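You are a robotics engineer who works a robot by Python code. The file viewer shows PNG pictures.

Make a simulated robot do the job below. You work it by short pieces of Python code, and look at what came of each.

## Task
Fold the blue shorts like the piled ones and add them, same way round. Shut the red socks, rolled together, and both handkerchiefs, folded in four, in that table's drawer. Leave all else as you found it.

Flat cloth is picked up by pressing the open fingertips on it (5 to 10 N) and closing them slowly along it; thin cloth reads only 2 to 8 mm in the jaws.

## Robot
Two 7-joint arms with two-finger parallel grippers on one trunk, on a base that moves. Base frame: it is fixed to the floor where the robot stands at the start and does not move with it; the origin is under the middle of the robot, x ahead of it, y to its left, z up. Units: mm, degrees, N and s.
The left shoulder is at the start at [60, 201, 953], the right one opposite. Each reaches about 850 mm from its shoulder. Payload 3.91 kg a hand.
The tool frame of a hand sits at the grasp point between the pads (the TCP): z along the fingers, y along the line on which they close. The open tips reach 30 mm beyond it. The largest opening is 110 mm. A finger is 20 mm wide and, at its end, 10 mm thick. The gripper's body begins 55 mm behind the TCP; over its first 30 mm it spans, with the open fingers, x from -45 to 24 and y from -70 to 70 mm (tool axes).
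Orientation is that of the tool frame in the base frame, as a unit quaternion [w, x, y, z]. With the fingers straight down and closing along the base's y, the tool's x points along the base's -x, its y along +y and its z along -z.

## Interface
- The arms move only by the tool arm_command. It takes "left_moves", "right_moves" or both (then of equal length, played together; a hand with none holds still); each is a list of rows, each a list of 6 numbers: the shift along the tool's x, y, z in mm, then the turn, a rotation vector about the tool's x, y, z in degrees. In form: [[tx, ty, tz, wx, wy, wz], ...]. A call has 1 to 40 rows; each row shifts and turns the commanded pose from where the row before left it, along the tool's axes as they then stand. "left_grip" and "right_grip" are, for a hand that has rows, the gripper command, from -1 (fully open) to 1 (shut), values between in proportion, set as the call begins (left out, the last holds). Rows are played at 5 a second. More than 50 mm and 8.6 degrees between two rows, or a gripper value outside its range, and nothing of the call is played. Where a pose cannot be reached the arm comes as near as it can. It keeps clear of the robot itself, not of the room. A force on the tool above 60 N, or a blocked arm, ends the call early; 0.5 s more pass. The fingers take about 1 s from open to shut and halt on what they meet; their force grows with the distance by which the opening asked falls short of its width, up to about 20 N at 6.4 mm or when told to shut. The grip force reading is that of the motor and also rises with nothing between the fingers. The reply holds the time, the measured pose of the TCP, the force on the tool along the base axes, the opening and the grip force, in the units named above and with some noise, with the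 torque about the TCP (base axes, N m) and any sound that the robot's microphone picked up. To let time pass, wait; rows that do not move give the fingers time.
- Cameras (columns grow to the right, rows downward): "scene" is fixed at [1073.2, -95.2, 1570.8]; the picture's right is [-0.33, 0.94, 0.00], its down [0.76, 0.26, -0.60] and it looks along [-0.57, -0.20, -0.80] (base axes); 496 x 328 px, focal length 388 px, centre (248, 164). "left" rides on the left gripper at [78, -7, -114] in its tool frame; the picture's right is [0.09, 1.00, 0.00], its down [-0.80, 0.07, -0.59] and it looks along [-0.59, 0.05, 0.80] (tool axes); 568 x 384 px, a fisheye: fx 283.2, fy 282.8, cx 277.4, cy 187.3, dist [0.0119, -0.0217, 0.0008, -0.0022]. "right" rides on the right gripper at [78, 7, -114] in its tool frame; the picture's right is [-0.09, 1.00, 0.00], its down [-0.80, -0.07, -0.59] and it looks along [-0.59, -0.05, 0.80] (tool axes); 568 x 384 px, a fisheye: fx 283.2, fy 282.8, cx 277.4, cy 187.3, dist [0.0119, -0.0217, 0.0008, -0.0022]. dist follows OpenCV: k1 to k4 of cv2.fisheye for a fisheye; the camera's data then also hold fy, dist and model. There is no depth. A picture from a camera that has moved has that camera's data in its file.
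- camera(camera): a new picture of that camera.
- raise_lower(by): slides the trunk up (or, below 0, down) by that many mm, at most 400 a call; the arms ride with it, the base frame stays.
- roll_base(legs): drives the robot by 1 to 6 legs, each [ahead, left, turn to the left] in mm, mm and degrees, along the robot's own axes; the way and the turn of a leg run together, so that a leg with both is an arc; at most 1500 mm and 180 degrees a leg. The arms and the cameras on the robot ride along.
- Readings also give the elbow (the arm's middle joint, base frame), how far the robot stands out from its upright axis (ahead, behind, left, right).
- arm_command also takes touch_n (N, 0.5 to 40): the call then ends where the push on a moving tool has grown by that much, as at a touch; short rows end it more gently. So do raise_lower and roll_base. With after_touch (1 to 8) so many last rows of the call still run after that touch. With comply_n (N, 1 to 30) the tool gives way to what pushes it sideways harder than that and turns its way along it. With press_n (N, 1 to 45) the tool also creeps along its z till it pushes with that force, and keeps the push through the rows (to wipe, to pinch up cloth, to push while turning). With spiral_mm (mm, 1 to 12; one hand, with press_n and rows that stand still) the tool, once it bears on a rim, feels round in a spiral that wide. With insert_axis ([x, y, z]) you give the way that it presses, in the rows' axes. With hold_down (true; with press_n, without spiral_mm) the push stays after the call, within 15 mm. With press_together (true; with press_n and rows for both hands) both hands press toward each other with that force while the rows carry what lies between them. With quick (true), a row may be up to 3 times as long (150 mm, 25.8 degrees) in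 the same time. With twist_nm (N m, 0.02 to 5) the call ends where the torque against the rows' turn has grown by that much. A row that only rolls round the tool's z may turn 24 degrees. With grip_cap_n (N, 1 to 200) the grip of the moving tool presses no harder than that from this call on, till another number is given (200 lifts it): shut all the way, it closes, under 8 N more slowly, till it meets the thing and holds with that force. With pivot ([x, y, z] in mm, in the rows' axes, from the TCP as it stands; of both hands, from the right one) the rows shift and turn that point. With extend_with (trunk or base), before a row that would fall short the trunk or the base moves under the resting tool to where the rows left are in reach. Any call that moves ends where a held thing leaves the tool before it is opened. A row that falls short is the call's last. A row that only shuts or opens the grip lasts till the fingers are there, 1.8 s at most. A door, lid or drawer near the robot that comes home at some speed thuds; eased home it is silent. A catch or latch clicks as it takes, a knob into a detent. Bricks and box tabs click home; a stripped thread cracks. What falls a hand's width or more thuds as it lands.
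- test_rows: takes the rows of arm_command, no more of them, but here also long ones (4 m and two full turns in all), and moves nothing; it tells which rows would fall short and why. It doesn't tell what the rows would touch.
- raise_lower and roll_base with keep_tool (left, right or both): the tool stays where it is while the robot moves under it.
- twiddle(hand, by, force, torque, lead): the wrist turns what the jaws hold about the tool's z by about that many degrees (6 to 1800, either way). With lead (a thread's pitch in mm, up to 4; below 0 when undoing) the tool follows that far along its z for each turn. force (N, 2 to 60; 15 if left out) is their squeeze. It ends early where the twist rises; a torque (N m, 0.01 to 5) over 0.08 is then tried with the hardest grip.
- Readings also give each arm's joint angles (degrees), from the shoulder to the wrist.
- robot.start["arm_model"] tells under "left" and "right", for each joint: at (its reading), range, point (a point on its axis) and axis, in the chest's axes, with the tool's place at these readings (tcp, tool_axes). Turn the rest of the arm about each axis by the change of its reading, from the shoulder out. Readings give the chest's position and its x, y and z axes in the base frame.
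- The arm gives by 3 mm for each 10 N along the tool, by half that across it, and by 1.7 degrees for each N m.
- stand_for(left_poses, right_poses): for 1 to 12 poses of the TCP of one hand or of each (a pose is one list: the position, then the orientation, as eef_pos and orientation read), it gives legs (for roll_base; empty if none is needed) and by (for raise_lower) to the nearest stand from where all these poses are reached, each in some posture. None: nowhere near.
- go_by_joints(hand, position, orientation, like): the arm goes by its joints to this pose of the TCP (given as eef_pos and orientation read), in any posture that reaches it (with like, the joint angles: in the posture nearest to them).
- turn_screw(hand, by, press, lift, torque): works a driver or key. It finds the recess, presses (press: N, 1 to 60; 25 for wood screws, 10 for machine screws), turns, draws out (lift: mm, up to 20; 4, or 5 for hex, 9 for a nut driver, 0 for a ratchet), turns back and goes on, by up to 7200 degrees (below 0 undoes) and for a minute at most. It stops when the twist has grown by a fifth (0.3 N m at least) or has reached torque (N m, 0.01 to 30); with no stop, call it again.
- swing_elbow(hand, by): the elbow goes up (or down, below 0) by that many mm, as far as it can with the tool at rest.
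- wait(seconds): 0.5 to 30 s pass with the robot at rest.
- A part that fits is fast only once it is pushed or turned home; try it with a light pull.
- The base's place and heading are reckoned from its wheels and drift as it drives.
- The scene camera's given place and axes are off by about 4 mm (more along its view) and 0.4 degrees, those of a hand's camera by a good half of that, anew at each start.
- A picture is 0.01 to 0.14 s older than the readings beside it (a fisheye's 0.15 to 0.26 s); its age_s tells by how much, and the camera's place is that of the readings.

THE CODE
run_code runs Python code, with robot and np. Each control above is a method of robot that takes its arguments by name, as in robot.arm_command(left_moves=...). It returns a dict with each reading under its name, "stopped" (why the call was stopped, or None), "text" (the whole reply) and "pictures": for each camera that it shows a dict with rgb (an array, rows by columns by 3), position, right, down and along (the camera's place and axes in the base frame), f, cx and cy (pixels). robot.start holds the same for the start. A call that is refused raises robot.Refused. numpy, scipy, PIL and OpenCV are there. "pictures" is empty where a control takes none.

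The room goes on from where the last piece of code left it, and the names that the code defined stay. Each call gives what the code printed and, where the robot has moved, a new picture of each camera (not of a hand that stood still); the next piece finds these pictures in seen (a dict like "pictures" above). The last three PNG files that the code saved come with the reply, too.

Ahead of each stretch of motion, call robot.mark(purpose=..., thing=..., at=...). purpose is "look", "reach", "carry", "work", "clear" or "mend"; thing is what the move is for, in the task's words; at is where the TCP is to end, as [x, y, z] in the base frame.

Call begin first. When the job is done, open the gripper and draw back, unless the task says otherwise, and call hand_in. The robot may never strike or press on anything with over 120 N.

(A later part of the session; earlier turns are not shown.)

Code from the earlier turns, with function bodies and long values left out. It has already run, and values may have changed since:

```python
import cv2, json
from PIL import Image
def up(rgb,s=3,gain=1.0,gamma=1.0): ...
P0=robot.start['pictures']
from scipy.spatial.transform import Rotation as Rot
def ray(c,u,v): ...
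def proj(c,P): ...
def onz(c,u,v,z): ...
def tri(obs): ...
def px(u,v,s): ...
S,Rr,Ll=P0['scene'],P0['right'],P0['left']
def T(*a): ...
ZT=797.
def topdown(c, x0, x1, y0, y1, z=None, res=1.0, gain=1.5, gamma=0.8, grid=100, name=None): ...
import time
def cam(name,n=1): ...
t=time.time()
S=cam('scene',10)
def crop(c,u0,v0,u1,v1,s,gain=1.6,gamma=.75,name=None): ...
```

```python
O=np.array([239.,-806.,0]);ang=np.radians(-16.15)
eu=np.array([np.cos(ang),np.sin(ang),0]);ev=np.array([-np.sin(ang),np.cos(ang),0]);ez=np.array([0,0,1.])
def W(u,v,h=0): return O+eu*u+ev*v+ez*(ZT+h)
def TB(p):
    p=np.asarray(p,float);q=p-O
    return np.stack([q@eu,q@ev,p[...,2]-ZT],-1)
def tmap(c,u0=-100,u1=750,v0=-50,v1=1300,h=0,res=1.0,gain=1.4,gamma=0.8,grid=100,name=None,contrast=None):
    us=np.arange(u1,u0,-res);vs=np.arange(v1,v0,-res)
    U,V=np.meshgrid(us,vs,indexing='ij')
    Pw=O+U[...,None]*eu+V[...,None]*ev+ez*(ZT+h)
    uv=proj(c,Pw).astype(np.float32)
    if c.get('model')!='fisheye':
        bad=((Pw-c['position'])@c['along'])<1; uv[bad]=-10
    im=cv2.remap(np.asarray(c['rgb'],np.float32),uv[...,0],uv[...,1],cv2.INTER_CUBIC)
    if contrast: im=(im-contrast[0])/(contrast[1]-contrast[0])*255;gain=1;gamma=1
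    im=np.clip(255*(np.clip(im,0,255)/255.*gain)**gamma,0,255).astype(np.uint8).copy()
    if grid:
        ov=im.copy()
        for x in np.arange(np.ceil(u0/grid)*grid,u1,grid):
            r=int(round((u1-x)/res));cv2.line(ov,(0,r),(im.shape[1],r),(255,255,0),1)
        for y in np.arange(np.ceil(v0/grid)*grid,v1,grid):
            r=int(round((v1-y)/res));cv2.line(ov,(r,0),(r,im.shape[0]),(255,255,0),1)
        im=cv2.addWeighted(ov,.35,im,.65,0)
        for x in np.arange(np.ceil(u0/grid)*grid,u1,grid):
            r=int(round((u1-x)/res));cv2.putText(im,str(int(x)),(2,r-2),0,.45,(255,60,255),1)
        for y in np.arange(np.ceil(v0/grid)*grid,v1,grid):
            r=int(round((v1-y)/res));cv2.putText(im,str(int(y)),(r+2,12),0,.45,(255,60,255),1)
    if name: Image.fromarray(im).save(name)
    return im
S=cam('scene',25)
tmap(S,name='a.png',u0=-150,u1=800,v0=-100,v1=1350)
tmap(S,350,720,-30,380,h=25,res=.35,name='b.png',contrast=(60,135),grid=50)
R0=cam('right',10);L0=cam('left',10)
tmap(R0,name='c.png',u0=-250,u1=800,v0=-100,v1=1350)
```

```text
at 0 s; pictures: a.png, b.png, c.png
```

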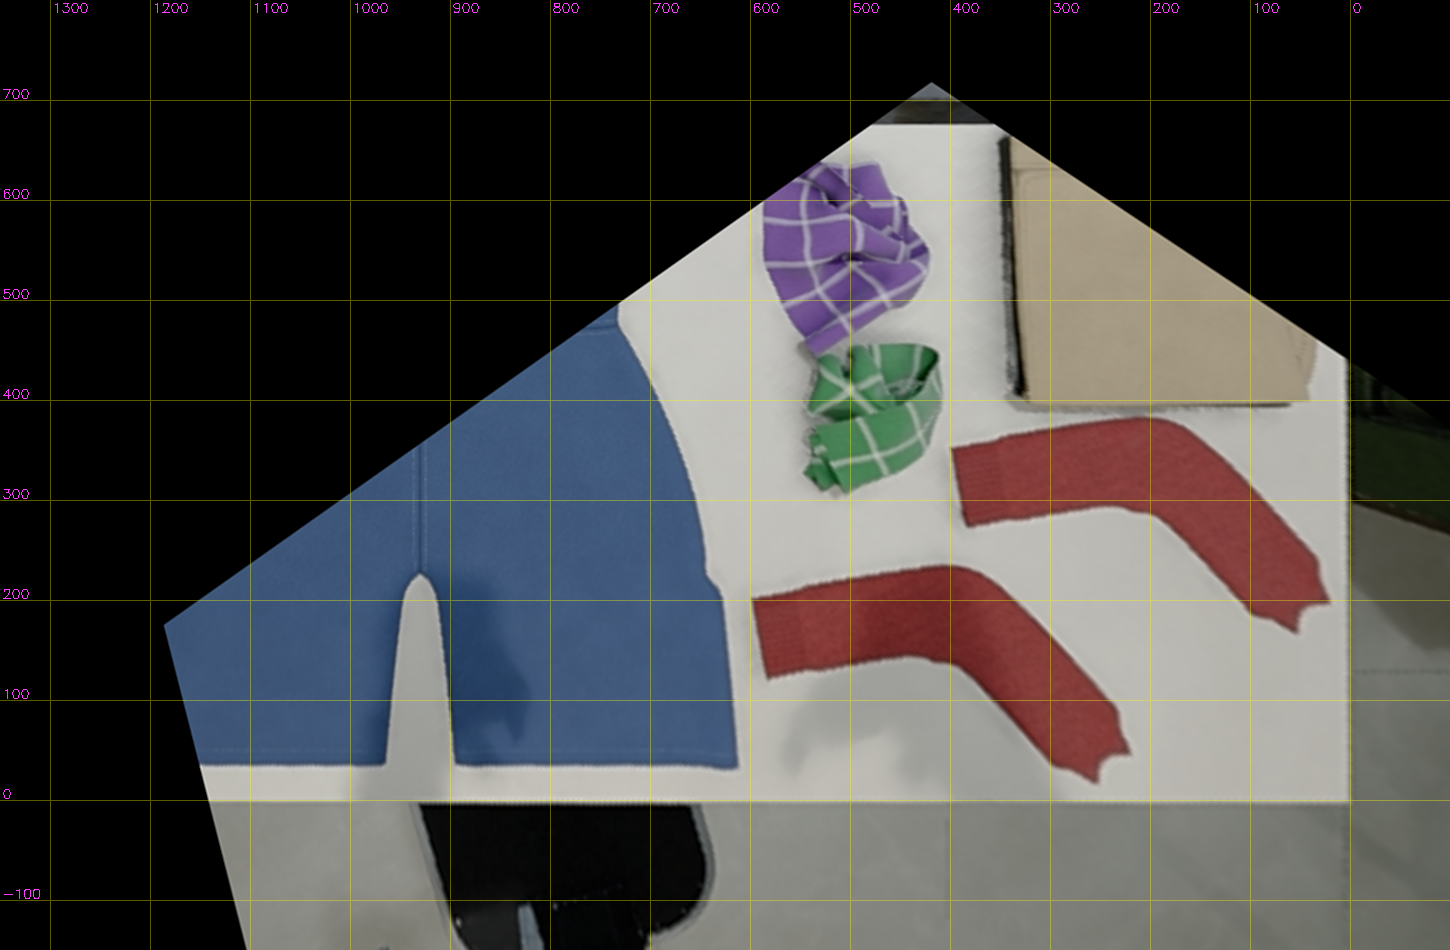

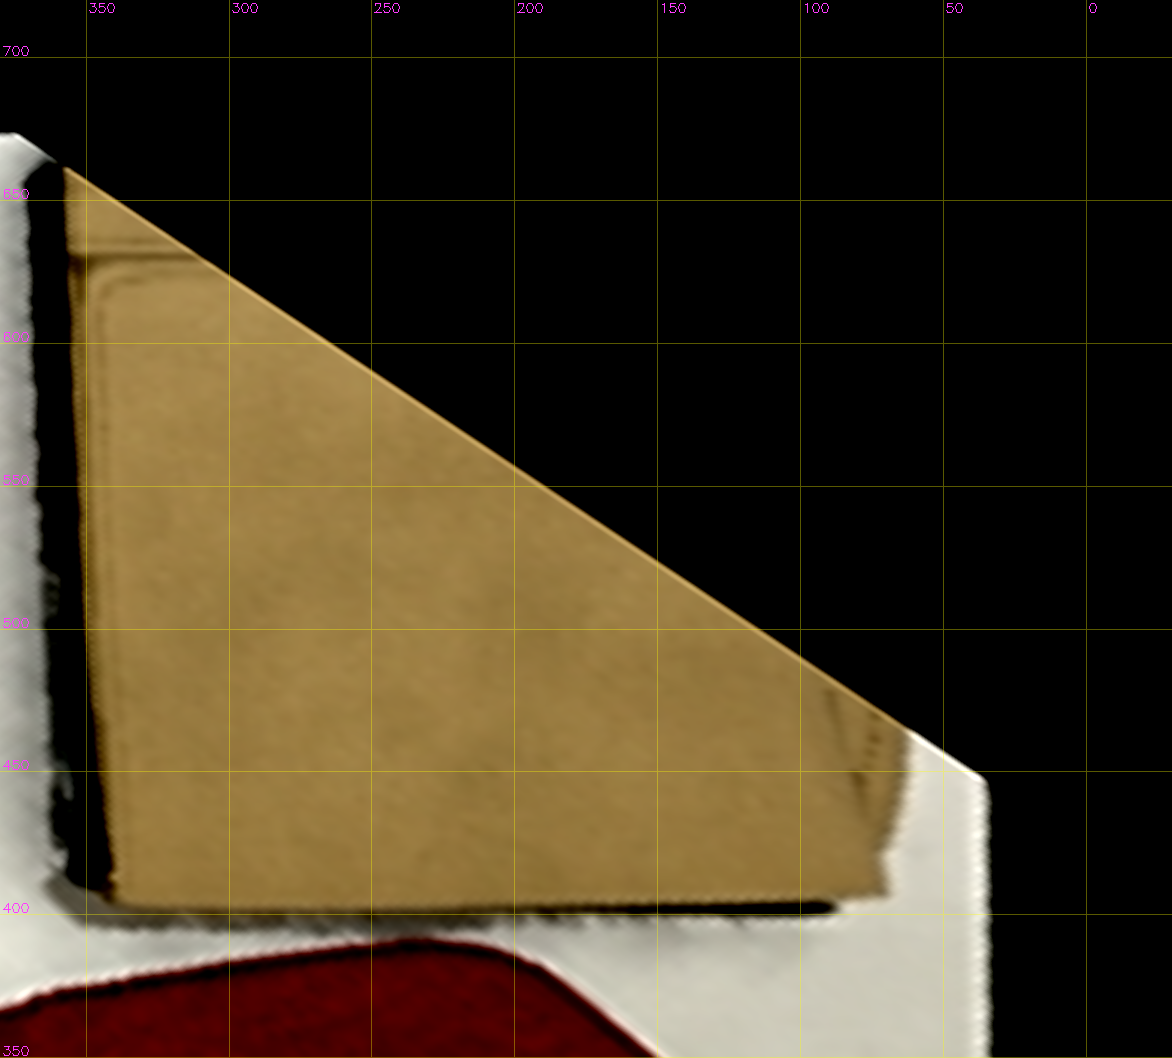

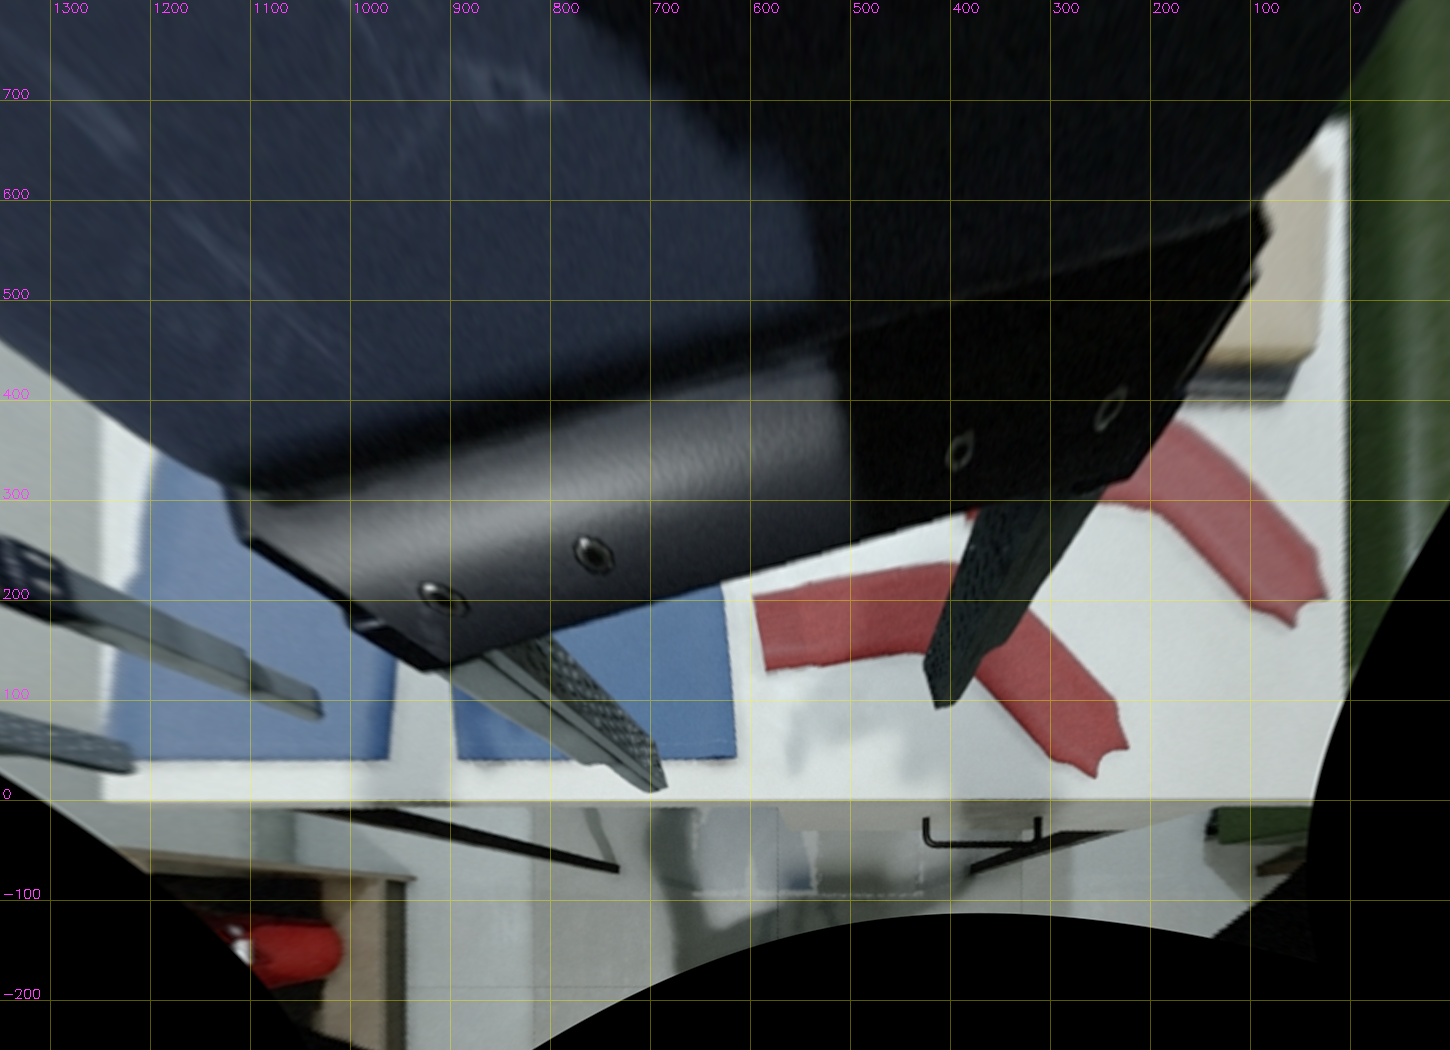

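```python
crop(S,280,0,496,220,6,gain=2.5,gamma=.55,name='a.png')
crop(R0,0,0,330,130,4.5,gain=1.8,gamma=.7,name='b.png')
up(L0['rgb'][::-1,::-1],2.5,1.3,.7).save('c.png')
for z in (0,100,200,300,400):
    print(z,onz(S,*px(903,425,3),z).round(),onz(S,*px(1230,520,3),z).round(),onz(S,*px(980,352,3),z).round())
for z in (700,740,780,820):
    print(z,onz(S,*px(930,208,3),z).round(),onz(S,*px(1050,280,3),z).round(),onz(S,*px(1180,312,3),z).round(),onz(S,*px(1172,165,3),z).round())
print(robot.stand_for.__doc__)
```

```text
0 [-272. -266.    0.] [-250.  298.    0.] [-491. -175.   -0.]
100 [-187. -255.  100.] [-166.  273.  100.] [-392. -170.  100.]
200 [-101. -244.  200.] [-81. 248. 200.] [-292. -165.  200.]
300 [ -15. -234.  300.] [  3. 223. 300.] [-192. -160.  300.]
400 [  70. -223.  400.] [ 87. 198. 400.] [ -93. -155.  400.]
700 [   1. -242.  700.] [ 75. -91. 700.] [ 79.  48. 700.] [-169.   11.  700.]
740 [  50. -235.  740.] [121. -91. 740.] [125.  42. 740.] [-112.    6.  740.]
780 [ 100. -229.  780.] [167. -91. 780.] [170.  35. 780.] [-55.   1. 780.]
820 [ 149. -222.  820.] [213. -91. 820.] [216.  28. 820.] [  2.  -4. 820.]
None
at 0 s; pictures: a.png, b.png, c.png
```

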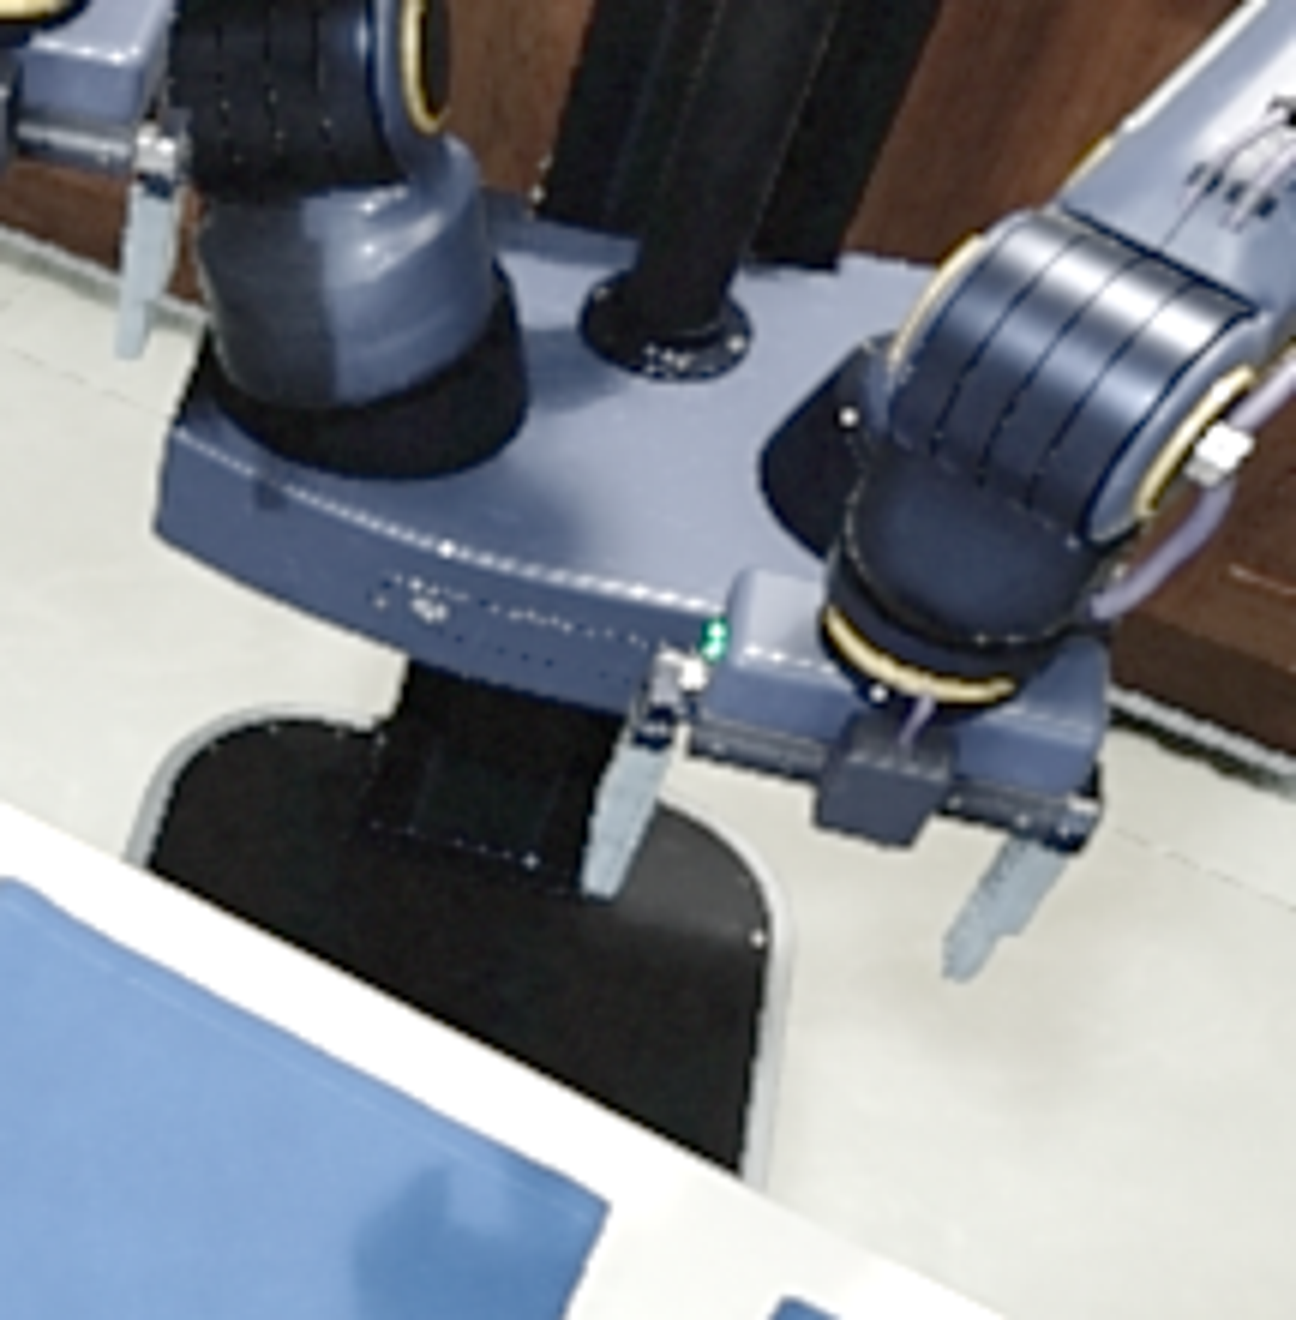

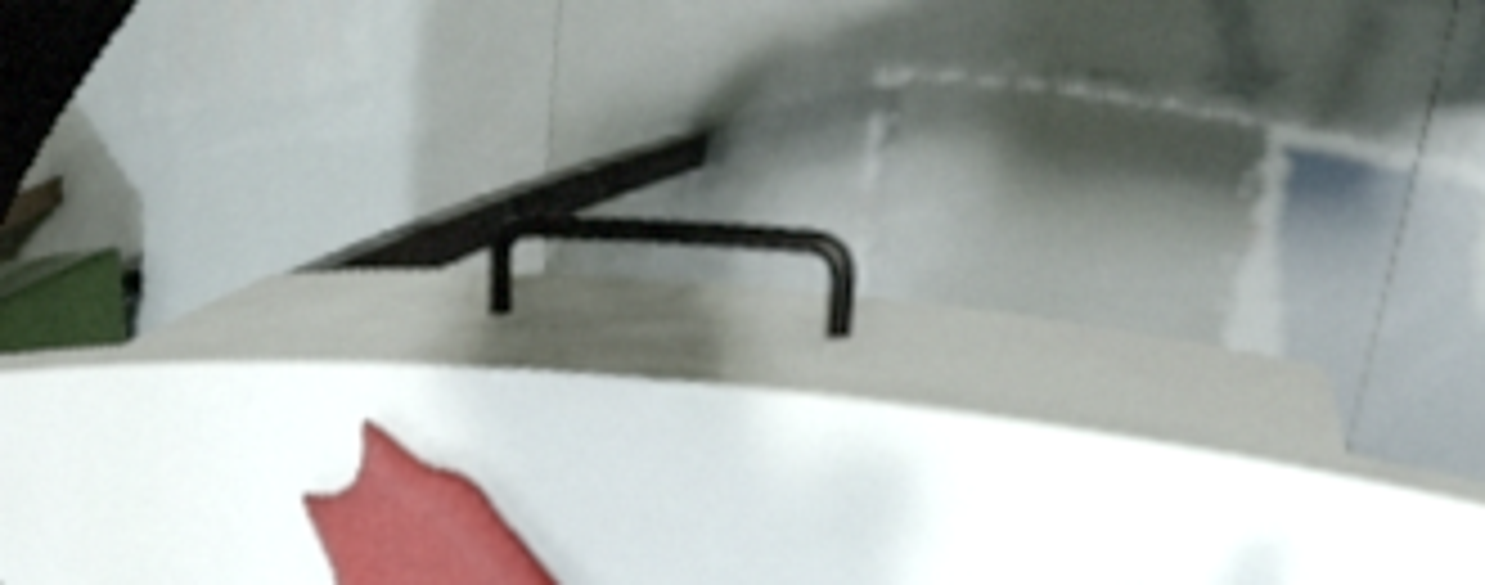

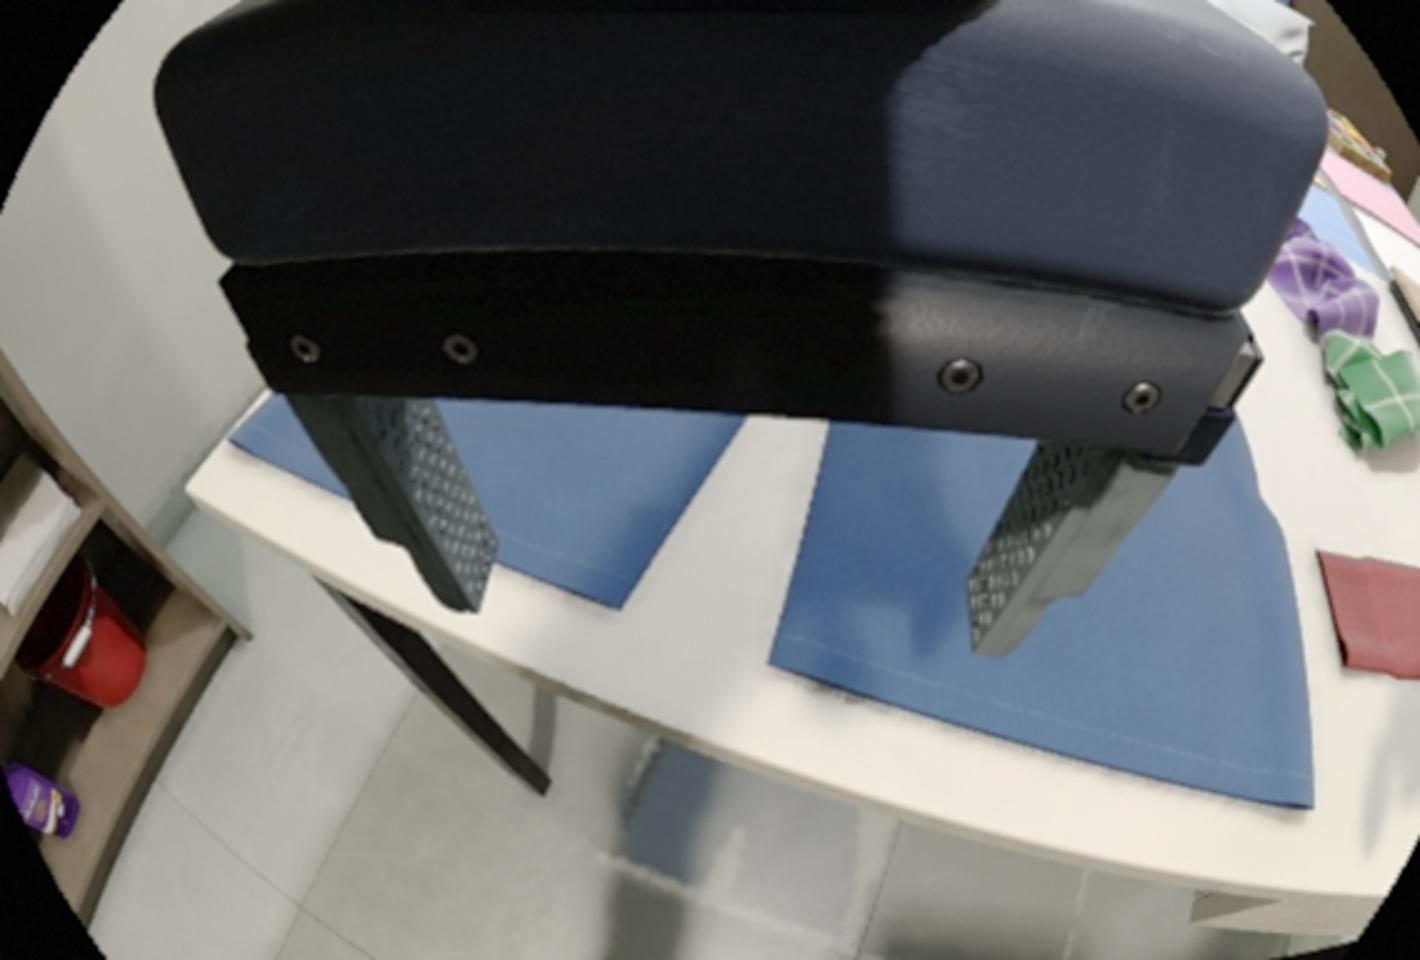

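```python
def rl(u,v): return (567-px(u,v,2.5)[0],383-px(u,v,2.5)[1])
print('left leg',TB(onz(L0,*rl(546,794),0)).round())
print('shelf corner',TB(onz(L0,*rl(250,638),0)).round(),TB(onz(L0,*rl(85,950),0)).round())
print('wall',TB(onz(L0,*rl(190,525),0)).round())
print('right leg',TB(onz(R0,*px(710,135,4.5),0)).round())
print('green',TB(onz(R0,*px(135,270,4.5),0)).round())
def onu(c,uu,vv,u):
    d=ray(c,uu,vv);t=(u-TB(c['position'])[0])/(d@eu);return TB(c['position']+d*t)
for u in (0,10,20):
  print(u,'handle feet',onu(R0,*px(499,312,4.5),u).round(),onu(R0,*px(838,335,4.5),u).round(),'drawer low corner',onu(R0,*px(1322,365,4.5),u).round(),onu(R0,*px(285,270,4.5),u).round(),'top',onu(R0,*px(1350,452,4.5),u).round())
print('L drawer corner',tri([(R0,*px(1322,365,4.5)),(L0,*rl(1190,921))]))
print(TB(tri([(R0,*px(1322,365,4.5)),(L0,*rl(1190,921))])[0]))
print('robot',TB(np.array([0,0,0.])))
print('behind',TB(onz(S,*px(700,68,3),0)).round(),TB(onz(S,*px(1480,390,3),0)).round(), TB(onz(S,*px(505,72,3),0)).round())
print(TB(onz(S,*px(130,325,3),400)).round())
```

```text
left leg [  26. 1204. -797.]
shelf corner [   4. 1876. -797.] [-797. 1898. -797.]
wall [ 134. 2243. -797.]
right leg [  28.   56. -797.]
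green [ 155. -732. -797.]
0 handle feet [ -0. 277. -58.] [ -0. 407. -61.] drawer low corner [  -0.  574. -123.] [   0.  116. -124.] top [ -0. 577. -22.]
10 handle feet [ 10. 256. -93.] [ 10. 397. -96.] drawer low corner [  10.  578. -163.] [  10.   81. -164.] top [ 10. 582. -53.]
20 handle feet [  20.  235. -128.] [  20.  387. -131.] drawer low corner [  20.  582. -203.] [  20.   46. -204.] top [ 20. 586. -85.]
L drawer corner (array([ 406. , -253.4,  640.7]), [1.6, 1.6])
[   6.70230337  577.24417635 -156.3       ]
robot [-453.75959815  707.71408569 -797.        ]
behind [-1306.  -564.  -797.] [-1315.  1186.  -797.] [-1032.  -923.  -797.]
[ 146. -472. -397.]
at 0 s; pictures: none, as the robot has not moved
```

```python
from scipy.spatial.transform import Slerp
from scipy.interpolate import PchipInterpolator, CubicSpline
ST={k:v for k,v in robot.start.items() if k!='pictures'}
PIC={}
def upd(r):
    for k,v in r.items():
        if k=='pictures':
            PIC.update(v or {})
        else: ST[k]=v
    return r
def q2R(q): return Rot.from_quat([q[1],q[2],q[3],q[0]]).as_matrix()
def R2q(R):
    q=Rot.from_matrix(R).as_quat();return [float(q[3]),float(q[0]),float(q[1]),float(q[2])]
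def pose(h): return np.array(ST[h+'_eef_pos'],float),q2R(ST[h+'_orientation'])
def TM(): return np.stack([eu,ev,ez],1)
def ori(yaw=0,lean=0,ldir=0):
    """fingers down, closing along v, camera on the -u side; turned by yaw about up; then fingers leaned by lean toward direction ldir (0=+u, 90=+v)"""
    R=np.array([[-1,0,0],[0,1,0],[0,0,-1.]])
    R=Rot.from_euler('z',yaw,degrees=True).as_matrix()@R
    d=np.array([np.cos(np.radians(ldir)),np.sin(np.radians(ldir)),0])
    ax=np.cross([0,0,-1],d)
    return TM()@Rot.from_rotvec(ax*np.radians(lean)).as_matrix()@R
TIP=30.
def tp(u,v,h,R): 
    """TCP pose with the fingertip middle at table point u,v,h"""
    return (W(u,v,h)-R[:,2]*TIP,R)
def tipof(h):
    p,R=pose(h);return TB(p+R[:,2]*TIP)
def dense(wps,N=400,smooth=True):
    # wps: list of poses (equal param spacing given by ts)
    pass
def plan(paths,step=35,rstep=7,ease=True,n=None,starts=None,smooth=True):
    """paths: {hand:[(p,R),...]} equal number of waypoints; returns {hand:[poses]} sampled"""
    W_={h:[starts[h] if starts and h in starts else pose(h)]+list(w) for h,w in paths.items()}
    K=len(next(iter(W_.values())))
    seg=np.zeros(K-1)
    for h,w in W_.items():
        assert len(w)==K
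        for i in range(K-1):
            d=np.linalg.norm(w[i+1][0]-w[i][0])/step
            a=np.degrees(Rot.from_matrix(w[i][1].T@w[i+1][1]).magnitude())/rstep
            seg[i]=max(seg[i],d,a,1e-3)
    ts=np.r_[0,np.cumsum(seg)]
    tt=np.linspace(0,ts[-1],600);D={};cost=np.zeros(599)
    for h,w in W_.items():
        Pp=np.array([TB(x[0]) for x in w])
        f=PchipInterpolator(ts,Pp) if (smooth and K>2) else (lambda t,Pp=Pp:np.stack([np.interp(t,ts,Pp[:,j]) for j in range(3)],-1))
        sl=Slerp(ts,Rot.from_matrix([x[1] for x in w]))
        D[h]=(f,sl)
        pp=f(tt);rr=sl(tt)
        cost=np.maximum(cost,np.maximum(np.linalg.norm(np.diff(pp,axis=0),axis=1)/step,np.degrees((rr[:-1].inv()*rr[1:]).magnitude())/rstep))
    cs=np.r_[0,np.cumsum(cost+1e-9)];Lc=cs[-1]
    if n is None: n=max(1,int(np.ceil(Lc+(1.2 if ease and Lc>1 else 0))))
    w=np.ones(n)
    if ease and n>=3: w[0]=.55;w[-1]=.4
    if ease and n>=6: w[-2]=.85
    s=np.cumsum(w)/w.sum()*Lc
    t=np.clip(np.interp(s,cs,tt),0,ts[-1])
    return {h:[W_[h][0]]+[(W(*p),R) for p,R in zip(f(t),sl(t).as_matrix())] for h,(f,sl) in D.items()}
def torows(ps):
    rows=[]
    for (p0,R0_),(p1,R1_) in zip(ps[:-1],ps[1:]):
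        rows.append([float(x) for x in np.r_[R0_.T@(p1-p0),np.degrees(Rot.from_matrix(R0_.T@R1_).as_rotvec())]])
    return rows
def gv(mm): return float(np.clip(1-2*mm/110.,-1,1))
def status(hs=('left','right')):
    for h in hs:
        print(' ',h,'tip',tipof(h).round(1),'F',ST[h+'_contact_force'],'gap',ST[h+'_finger_gap'],'grip',ST[h+'_grasp_force'],'q',np.round(ST[h+'_joint angles']))
    print('  t',ST['time_s'],'base',ST['robot x, y, heading'],'chest z',ST['chest position'][2])
def extra(r):
    known=('time_s','left_','right_','trunk travel','robot x','stands out','chest ')
    for l in r['text'].split('\n'):
        if l.strip() and not l.startswith(known): print('  >>',l)
def test(paths,**kw):
    pl=plan(paths,**kw)
    r=robot.test_rows(**{h+'_moves':torows(p) for h,p in pl.items()})
    print(r['text']);return r
def go(paths,grip=None,step=35,rstep=7,ease=True,n=None,smooth=True,hold=0,quiet=False,**kw):
    pl=plan(paths,step,rstep,ease,n,smooth=smooth)
    rows={h:torows(p)+[[0.]*6]*hold for h,p in pl.items()}
    N=len(next(iter(rows.values())))
    for i in range(0,N,40):
        a={h+'_moves':r[i:i+40] for h,r in rows.items()}
        for h,g in (grip or {}).items(): a[h+'_grip']=gv(g)
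        r=upd(robot.arm_command(**a,**kw))
        extra(r)
        if r['stopped']: print('STOPPED',r['stopped']);break
    if not quiet:
        status(list(paths))
        for h in paths: 
            e=pose(h)[0]-paths[h][-1][0]
            if np.linalg.norm(e)>3: print('  off by',h,e.round(1))
    return r
def mark(purpose,thing,p): robot.mark(purpose=purpose,thing=thing,at=[float(x) for x in np.round(p)])
# arm model
AM=robot.start['arm_model']
def fk(h,q,links=False):
    m=AM[h];R=np.eye(3);t=np.zeros(3);pts=[];axs=[]
    for i in range(7):
        a=np.array(m['axis'][i]);p=np.array(m['point'][i])
        pts.append(R@p+t);axs.append(R@a)
        Ri=Rot.from_rotvec(a/np.linalg.norm(a)*np.radians(q[i]-m['at'][i])).as_matrix()
        t=t+R@(p-Ri@p);R=R@Ri
    P=R@np.array(m['tcp'])+t;Rt=R@np.array(m['tool_axes']).T
    return (P,Rt,np.array(pts),np.array(axs)) if links else (P,Rt)
def ik(h,P,Rt,q0,it=60):
    rg=np.array(AM[h]['range']);q=np.array(q0,float);mid=rg.mean(1);hw=(rg[:,1]-rg[:,0])/2
    for k in range(it):
        p,R,pts,axs=fk(h,q,True)
        e=np.r_[(P-p)/300,Rot.from_matrix(Rt@R.T).as_rotvec()]
        if np.linalg.norm(e)<1e-3 and k>3: break
        J=np.vstack([np.cross(axs,p-pts).T/300,axs.T])
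        x=(q-mid)/hw
        Wt=np.diag(1/(1+20*x**8))
        Ji=Wt@J.T@np.linalg.inv(J@Wt@J.T+2e-3*np.eye(6))
        dq=Ji@e+(np.eye(7)-Ji@J)@(-0.15*x**5)
        dq*=min(1,.3/np.abs(dq).max())
        q=np.clip(q+np.degrees(dq),rg[:,0]+2,rg[:,1]-2)
    p,R=fk(h,q)
    return q,np.linalg.norm(P-p),np.degrees(Rot.from_matrix(Rt@R.T).magnitude())
status()
look=tp(215,395,130,ori(-25,22,-25))
print(TB(look[0]+look[1]@[78,7,-114]))
test({'right':[look]})
```

```text
left tip [ -4.1 899.8 131. ] F [0.0, 0.0, 0.0] gap 110.0 grip 0.1 q [-31.  34.  -8.  81. -14.  74.  29.]
  right tip [-41.4 539.  204.8] F [0.0, 0.0, 0.0] gap 110.0 grip 0.1 q [  2.  -3.   8. 102. -20.  84.   7.]
  t 0.0 base [0.8, -0.8, -0.2] chest z 952.5
[103.52456227 454.70549574 234.29516077]
every row is in reach
at 0 s; pictures: scene
```

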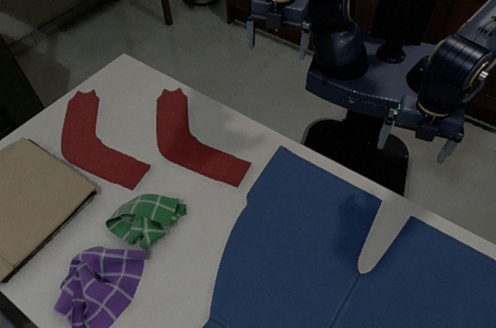

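```python
CT={}
for h in ('left','right'):
    p,R=np.array(robot.start[h+'_eef_pos']),q2R(robot.start[h+'_orientation']);c=P0[h]
    CT[h]=(R.T@(c['position']-p),R.T@c['right'],R.T@c['down'],R.T@c['along'])
def vcam(h,ps):
    p,R=ps;c=dict(P0[h]);a=CT[h]
    c['position']=p+R@a[0];c['right']=R@a[1];c['down']=R@a[2];c['along']=R@a[3];return c
def preview(h,ps,polys,name):
    c=vcam(h,ps);im=np.array(up(P0[h]['rgb'],2,1.2,.7)).copy()
    for poly in polys:
        pts=[]
        for a,b in zip(poly,poly[1:]+poly[:1]):
            for t in np.linspace(0,1,10): pts.append(W(*(np.array(a)*(1-t)+np.array(b)*t)))
        cv2.polylines(im,[(proj(c,np.array(pts))*2).astype(np.int32)],True,(255,255,0),2)
    Image.fromarray(im).save(name);print('cam',TB(c['position']).round())
pile=[(400,345,30),(665,355,30),(665,60,30),(400,60,30)];pile0=[(a,b,0) for a,b,c in pile]
gr=[(305,540,0),(450,540,0),(450,410,0),(305,410,0)];pu=[(450,590,0),(640,590,0),(640,420,0),(450,420,0)]
look=tp(320,385,150,ori(-32,25,-32))
preview('right',look,[pile,pile0,gr,pu],'a.png')
test({'right':[look]})
```

```text
cam [212. 460. 248.]
every row is in reach
at 0 s; pictures: scene, a.png
```

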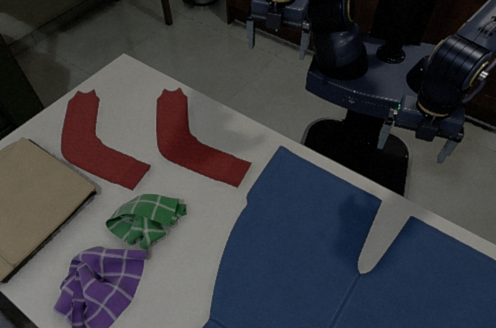

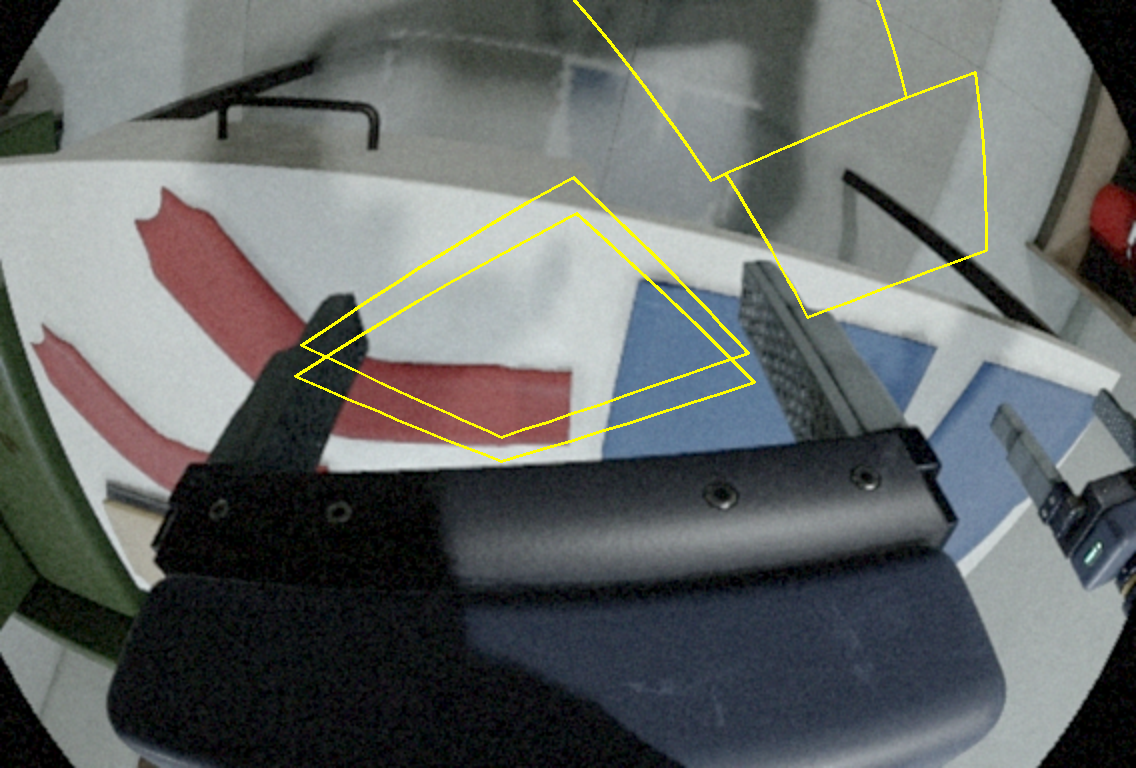

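```python
look=tp(345,375,100,ori(-35,30,-35))
r=test({'right':[look]})
if 'every row' in r['text']:
    mark('look','the piled shorts',look[0])
    go({'right':[look]},step=45,rstep=8)
    C=cam('right',12);LOOK1=C
    def view(c,s=2.5,gain=1.3,gamma=.7,name='a.png',box=None):
        im=c['rgb'][::-1,::-1] if c.get('model') else c['rgb']
        if box: im=im[box[1]:box[3],box[0]:box[2]]
        up(im,s,gain,gamma).save(name)
    view(C)
    view(C,5,name='b.png',box=(130,130,460,330),gain=1.2)
    tmap(C,300,750,-30,650,h=30,res=.5,name='c.png',gain=1.1,grid=50)
```

```text
every row is in reach
  >> right joints allow a turn about the tool's z of: [150.0, -210.0]
  right tip [345.1 374.5  99.4] F [-0.7, 0.2, 0.5] gap 110.0 grip 0.1 q [ 16.  50. -10.  40. -29.  58.  36.]
  t 2.9 base [0.8, -0.8, -0.2] chest z 952.5
at 3 s; pictures: scene, right, a.png, b.png, c.png
```

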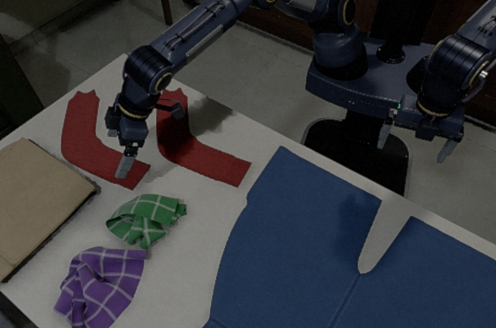

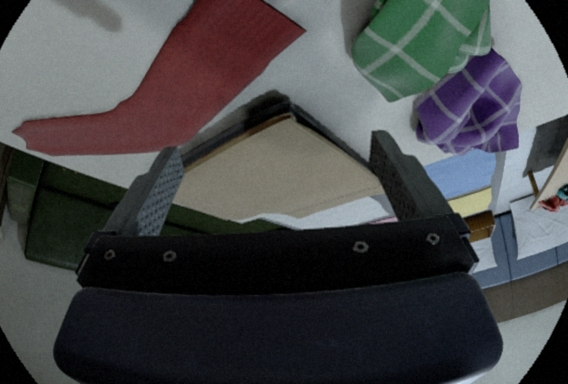

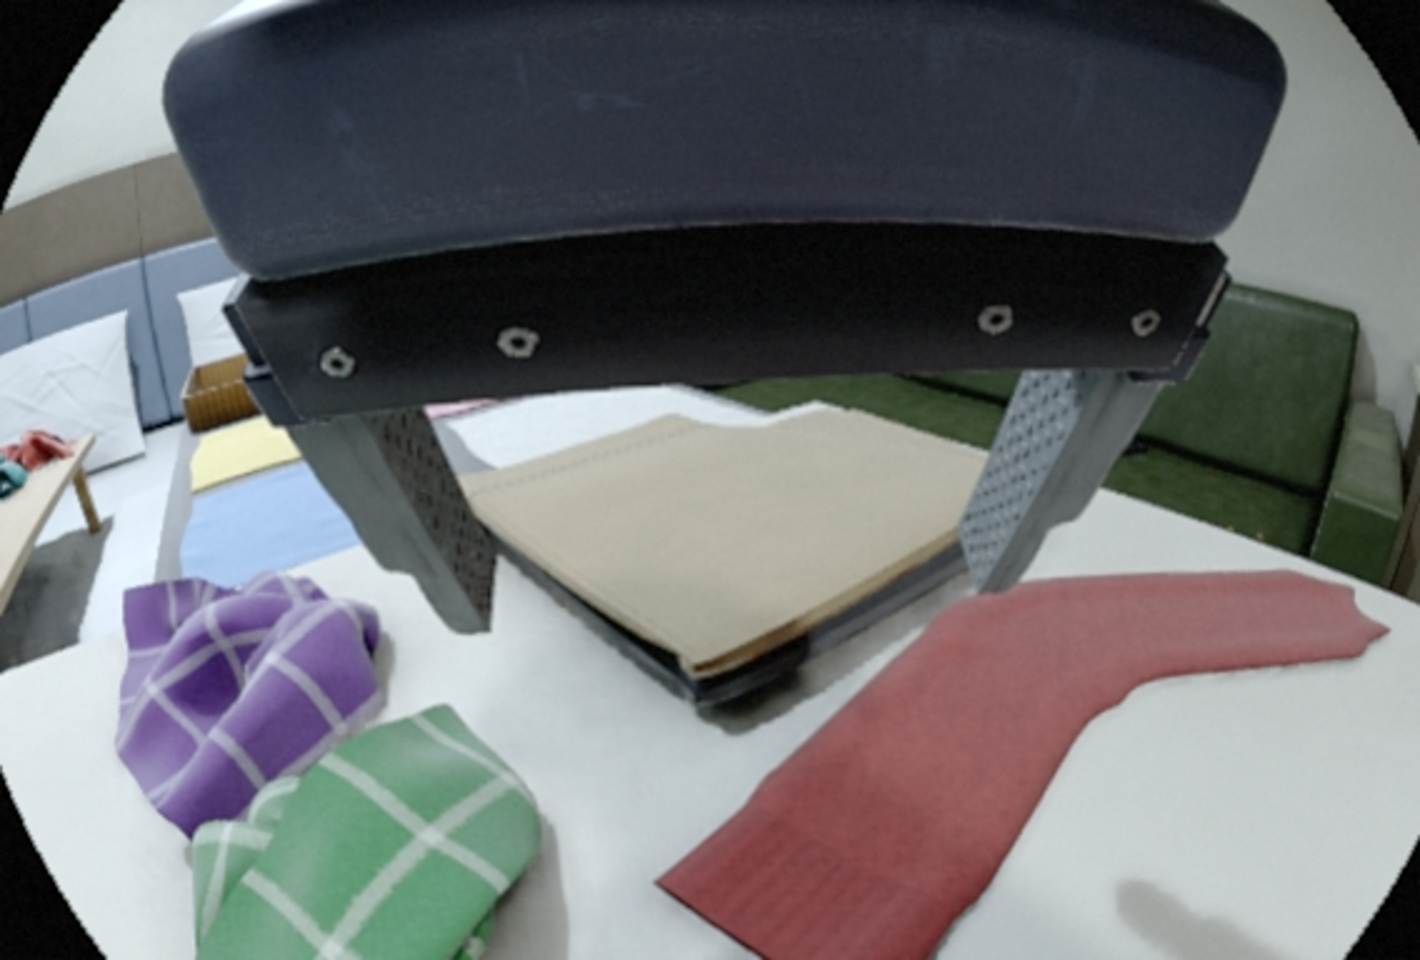

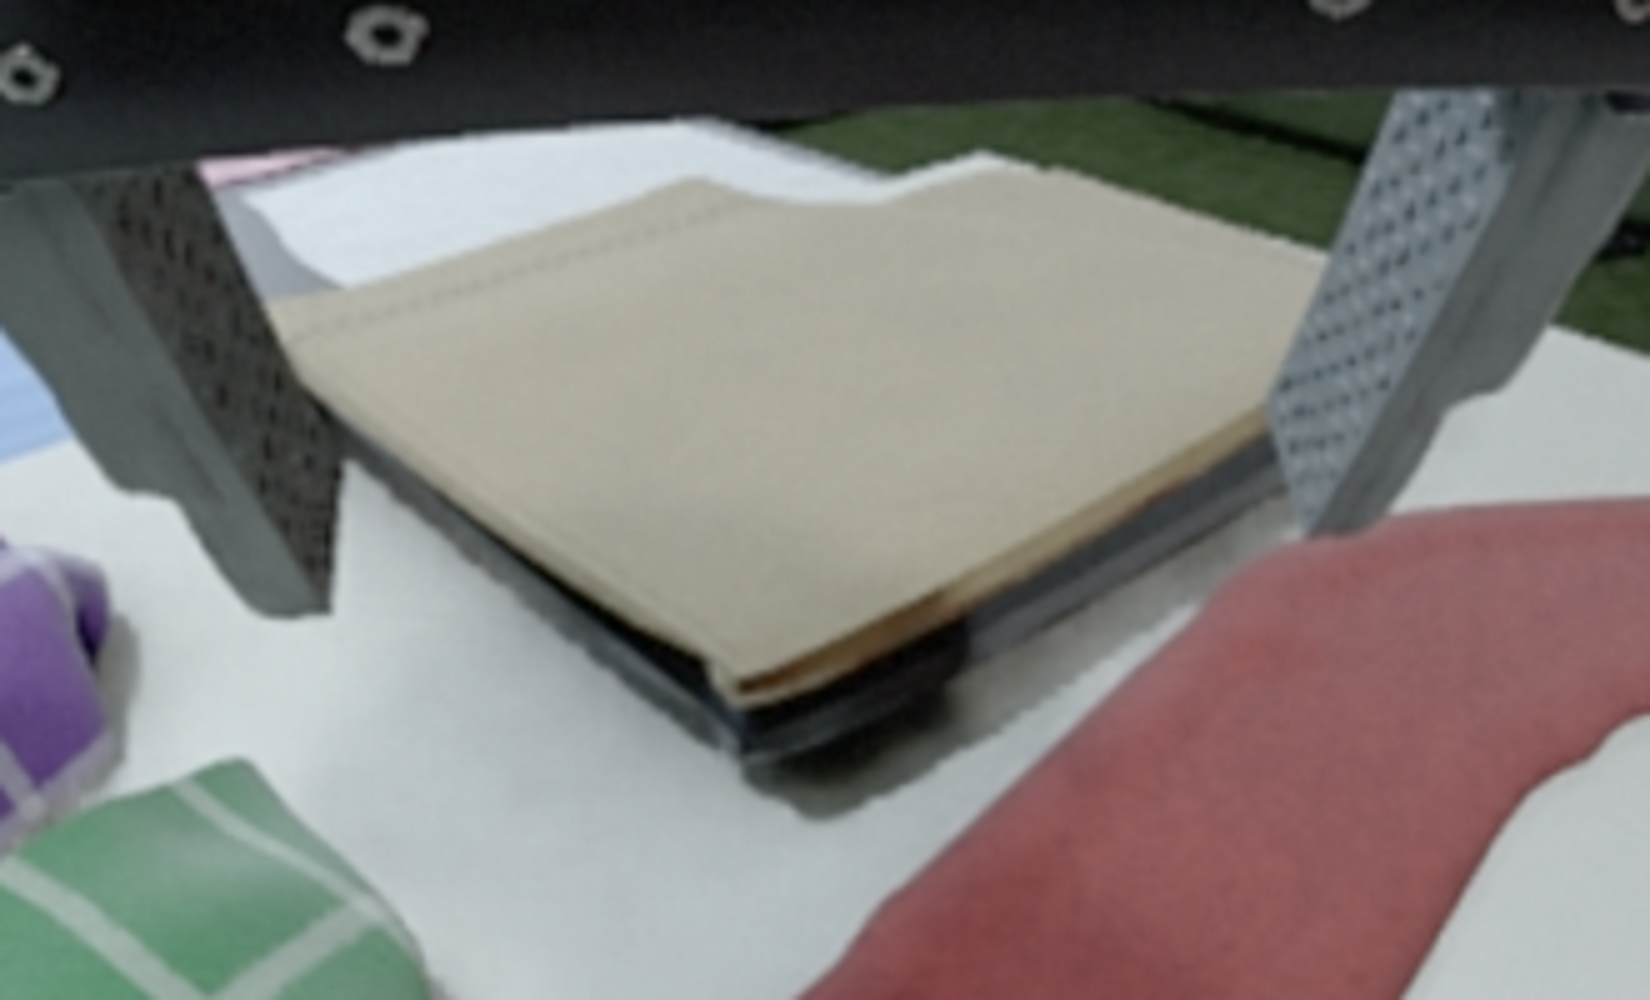

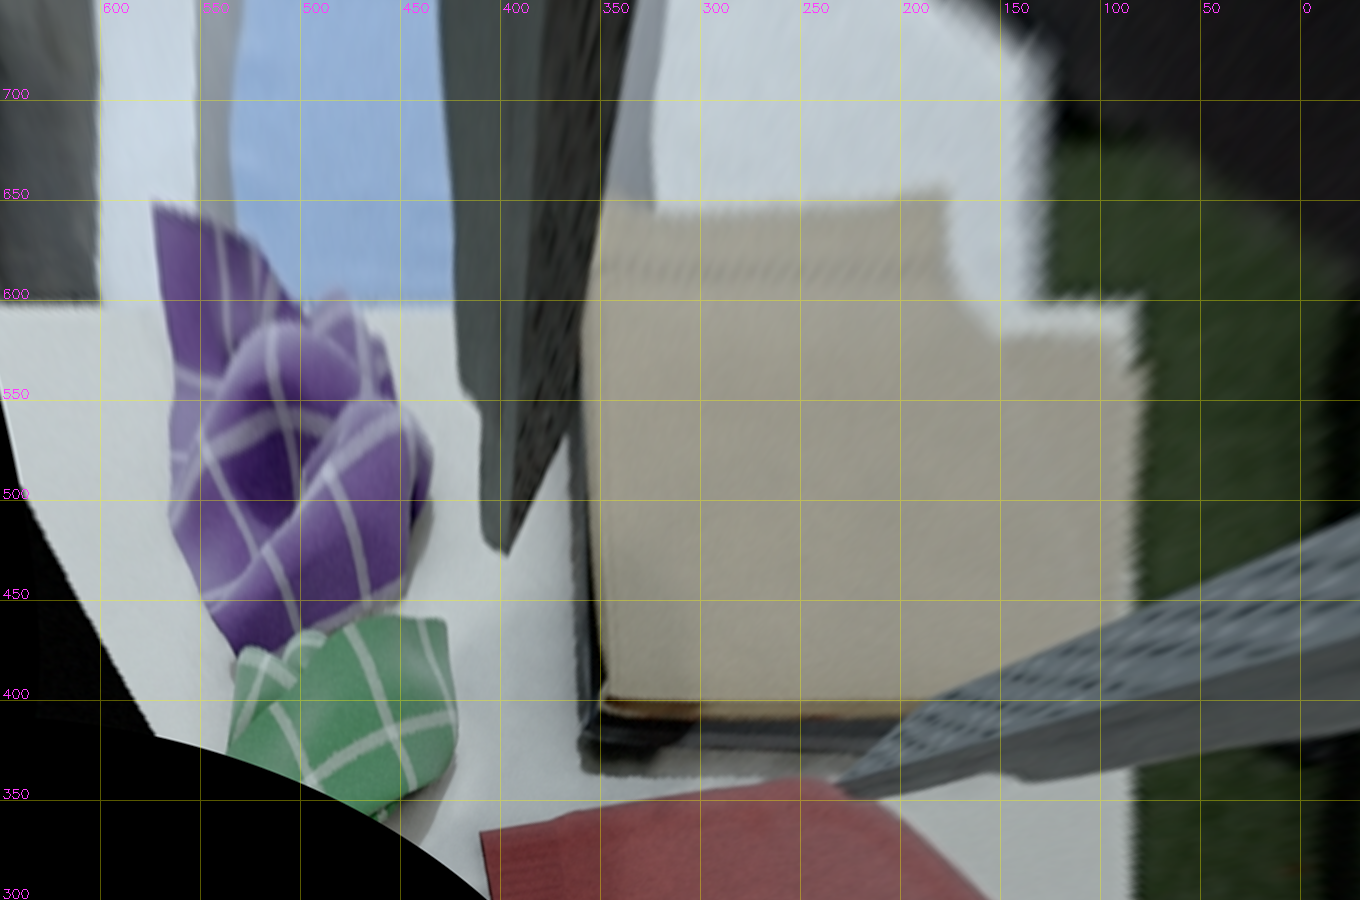

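```python
C=cam('right',40);LOOK1=C
def zoom(c,box,s,name,lo=0,hi=160,gamma=.7):
    im=c['rgb'][::-1,::-1] if c.get('model') else c['rgb']
    im=im[box[1]:box[3],box[0]:box[2]].astype(np.float32)
    im=cv2.resize(im,None,fx=s,fy=s,interpolation=cv2.INTER_LANCZOS4)
    Image.fromarray((255*np.clip((im-lo)/(hi-lo),0,1)**gamma).astype(np.uint8)).save(name)
zoom(C,(235,225,345,300),13,'a.png',hi=150,gamma=.6)
zoom(C,(180,150,400,260),7,'b.png',lo=60,hi=150,gamma=1)
zoom(R0,(480,90,568,160),14,'c.png',hi=200,gamma=.7)
```

```text
at 3 s; pictures: a.png, b.png, c.png
```

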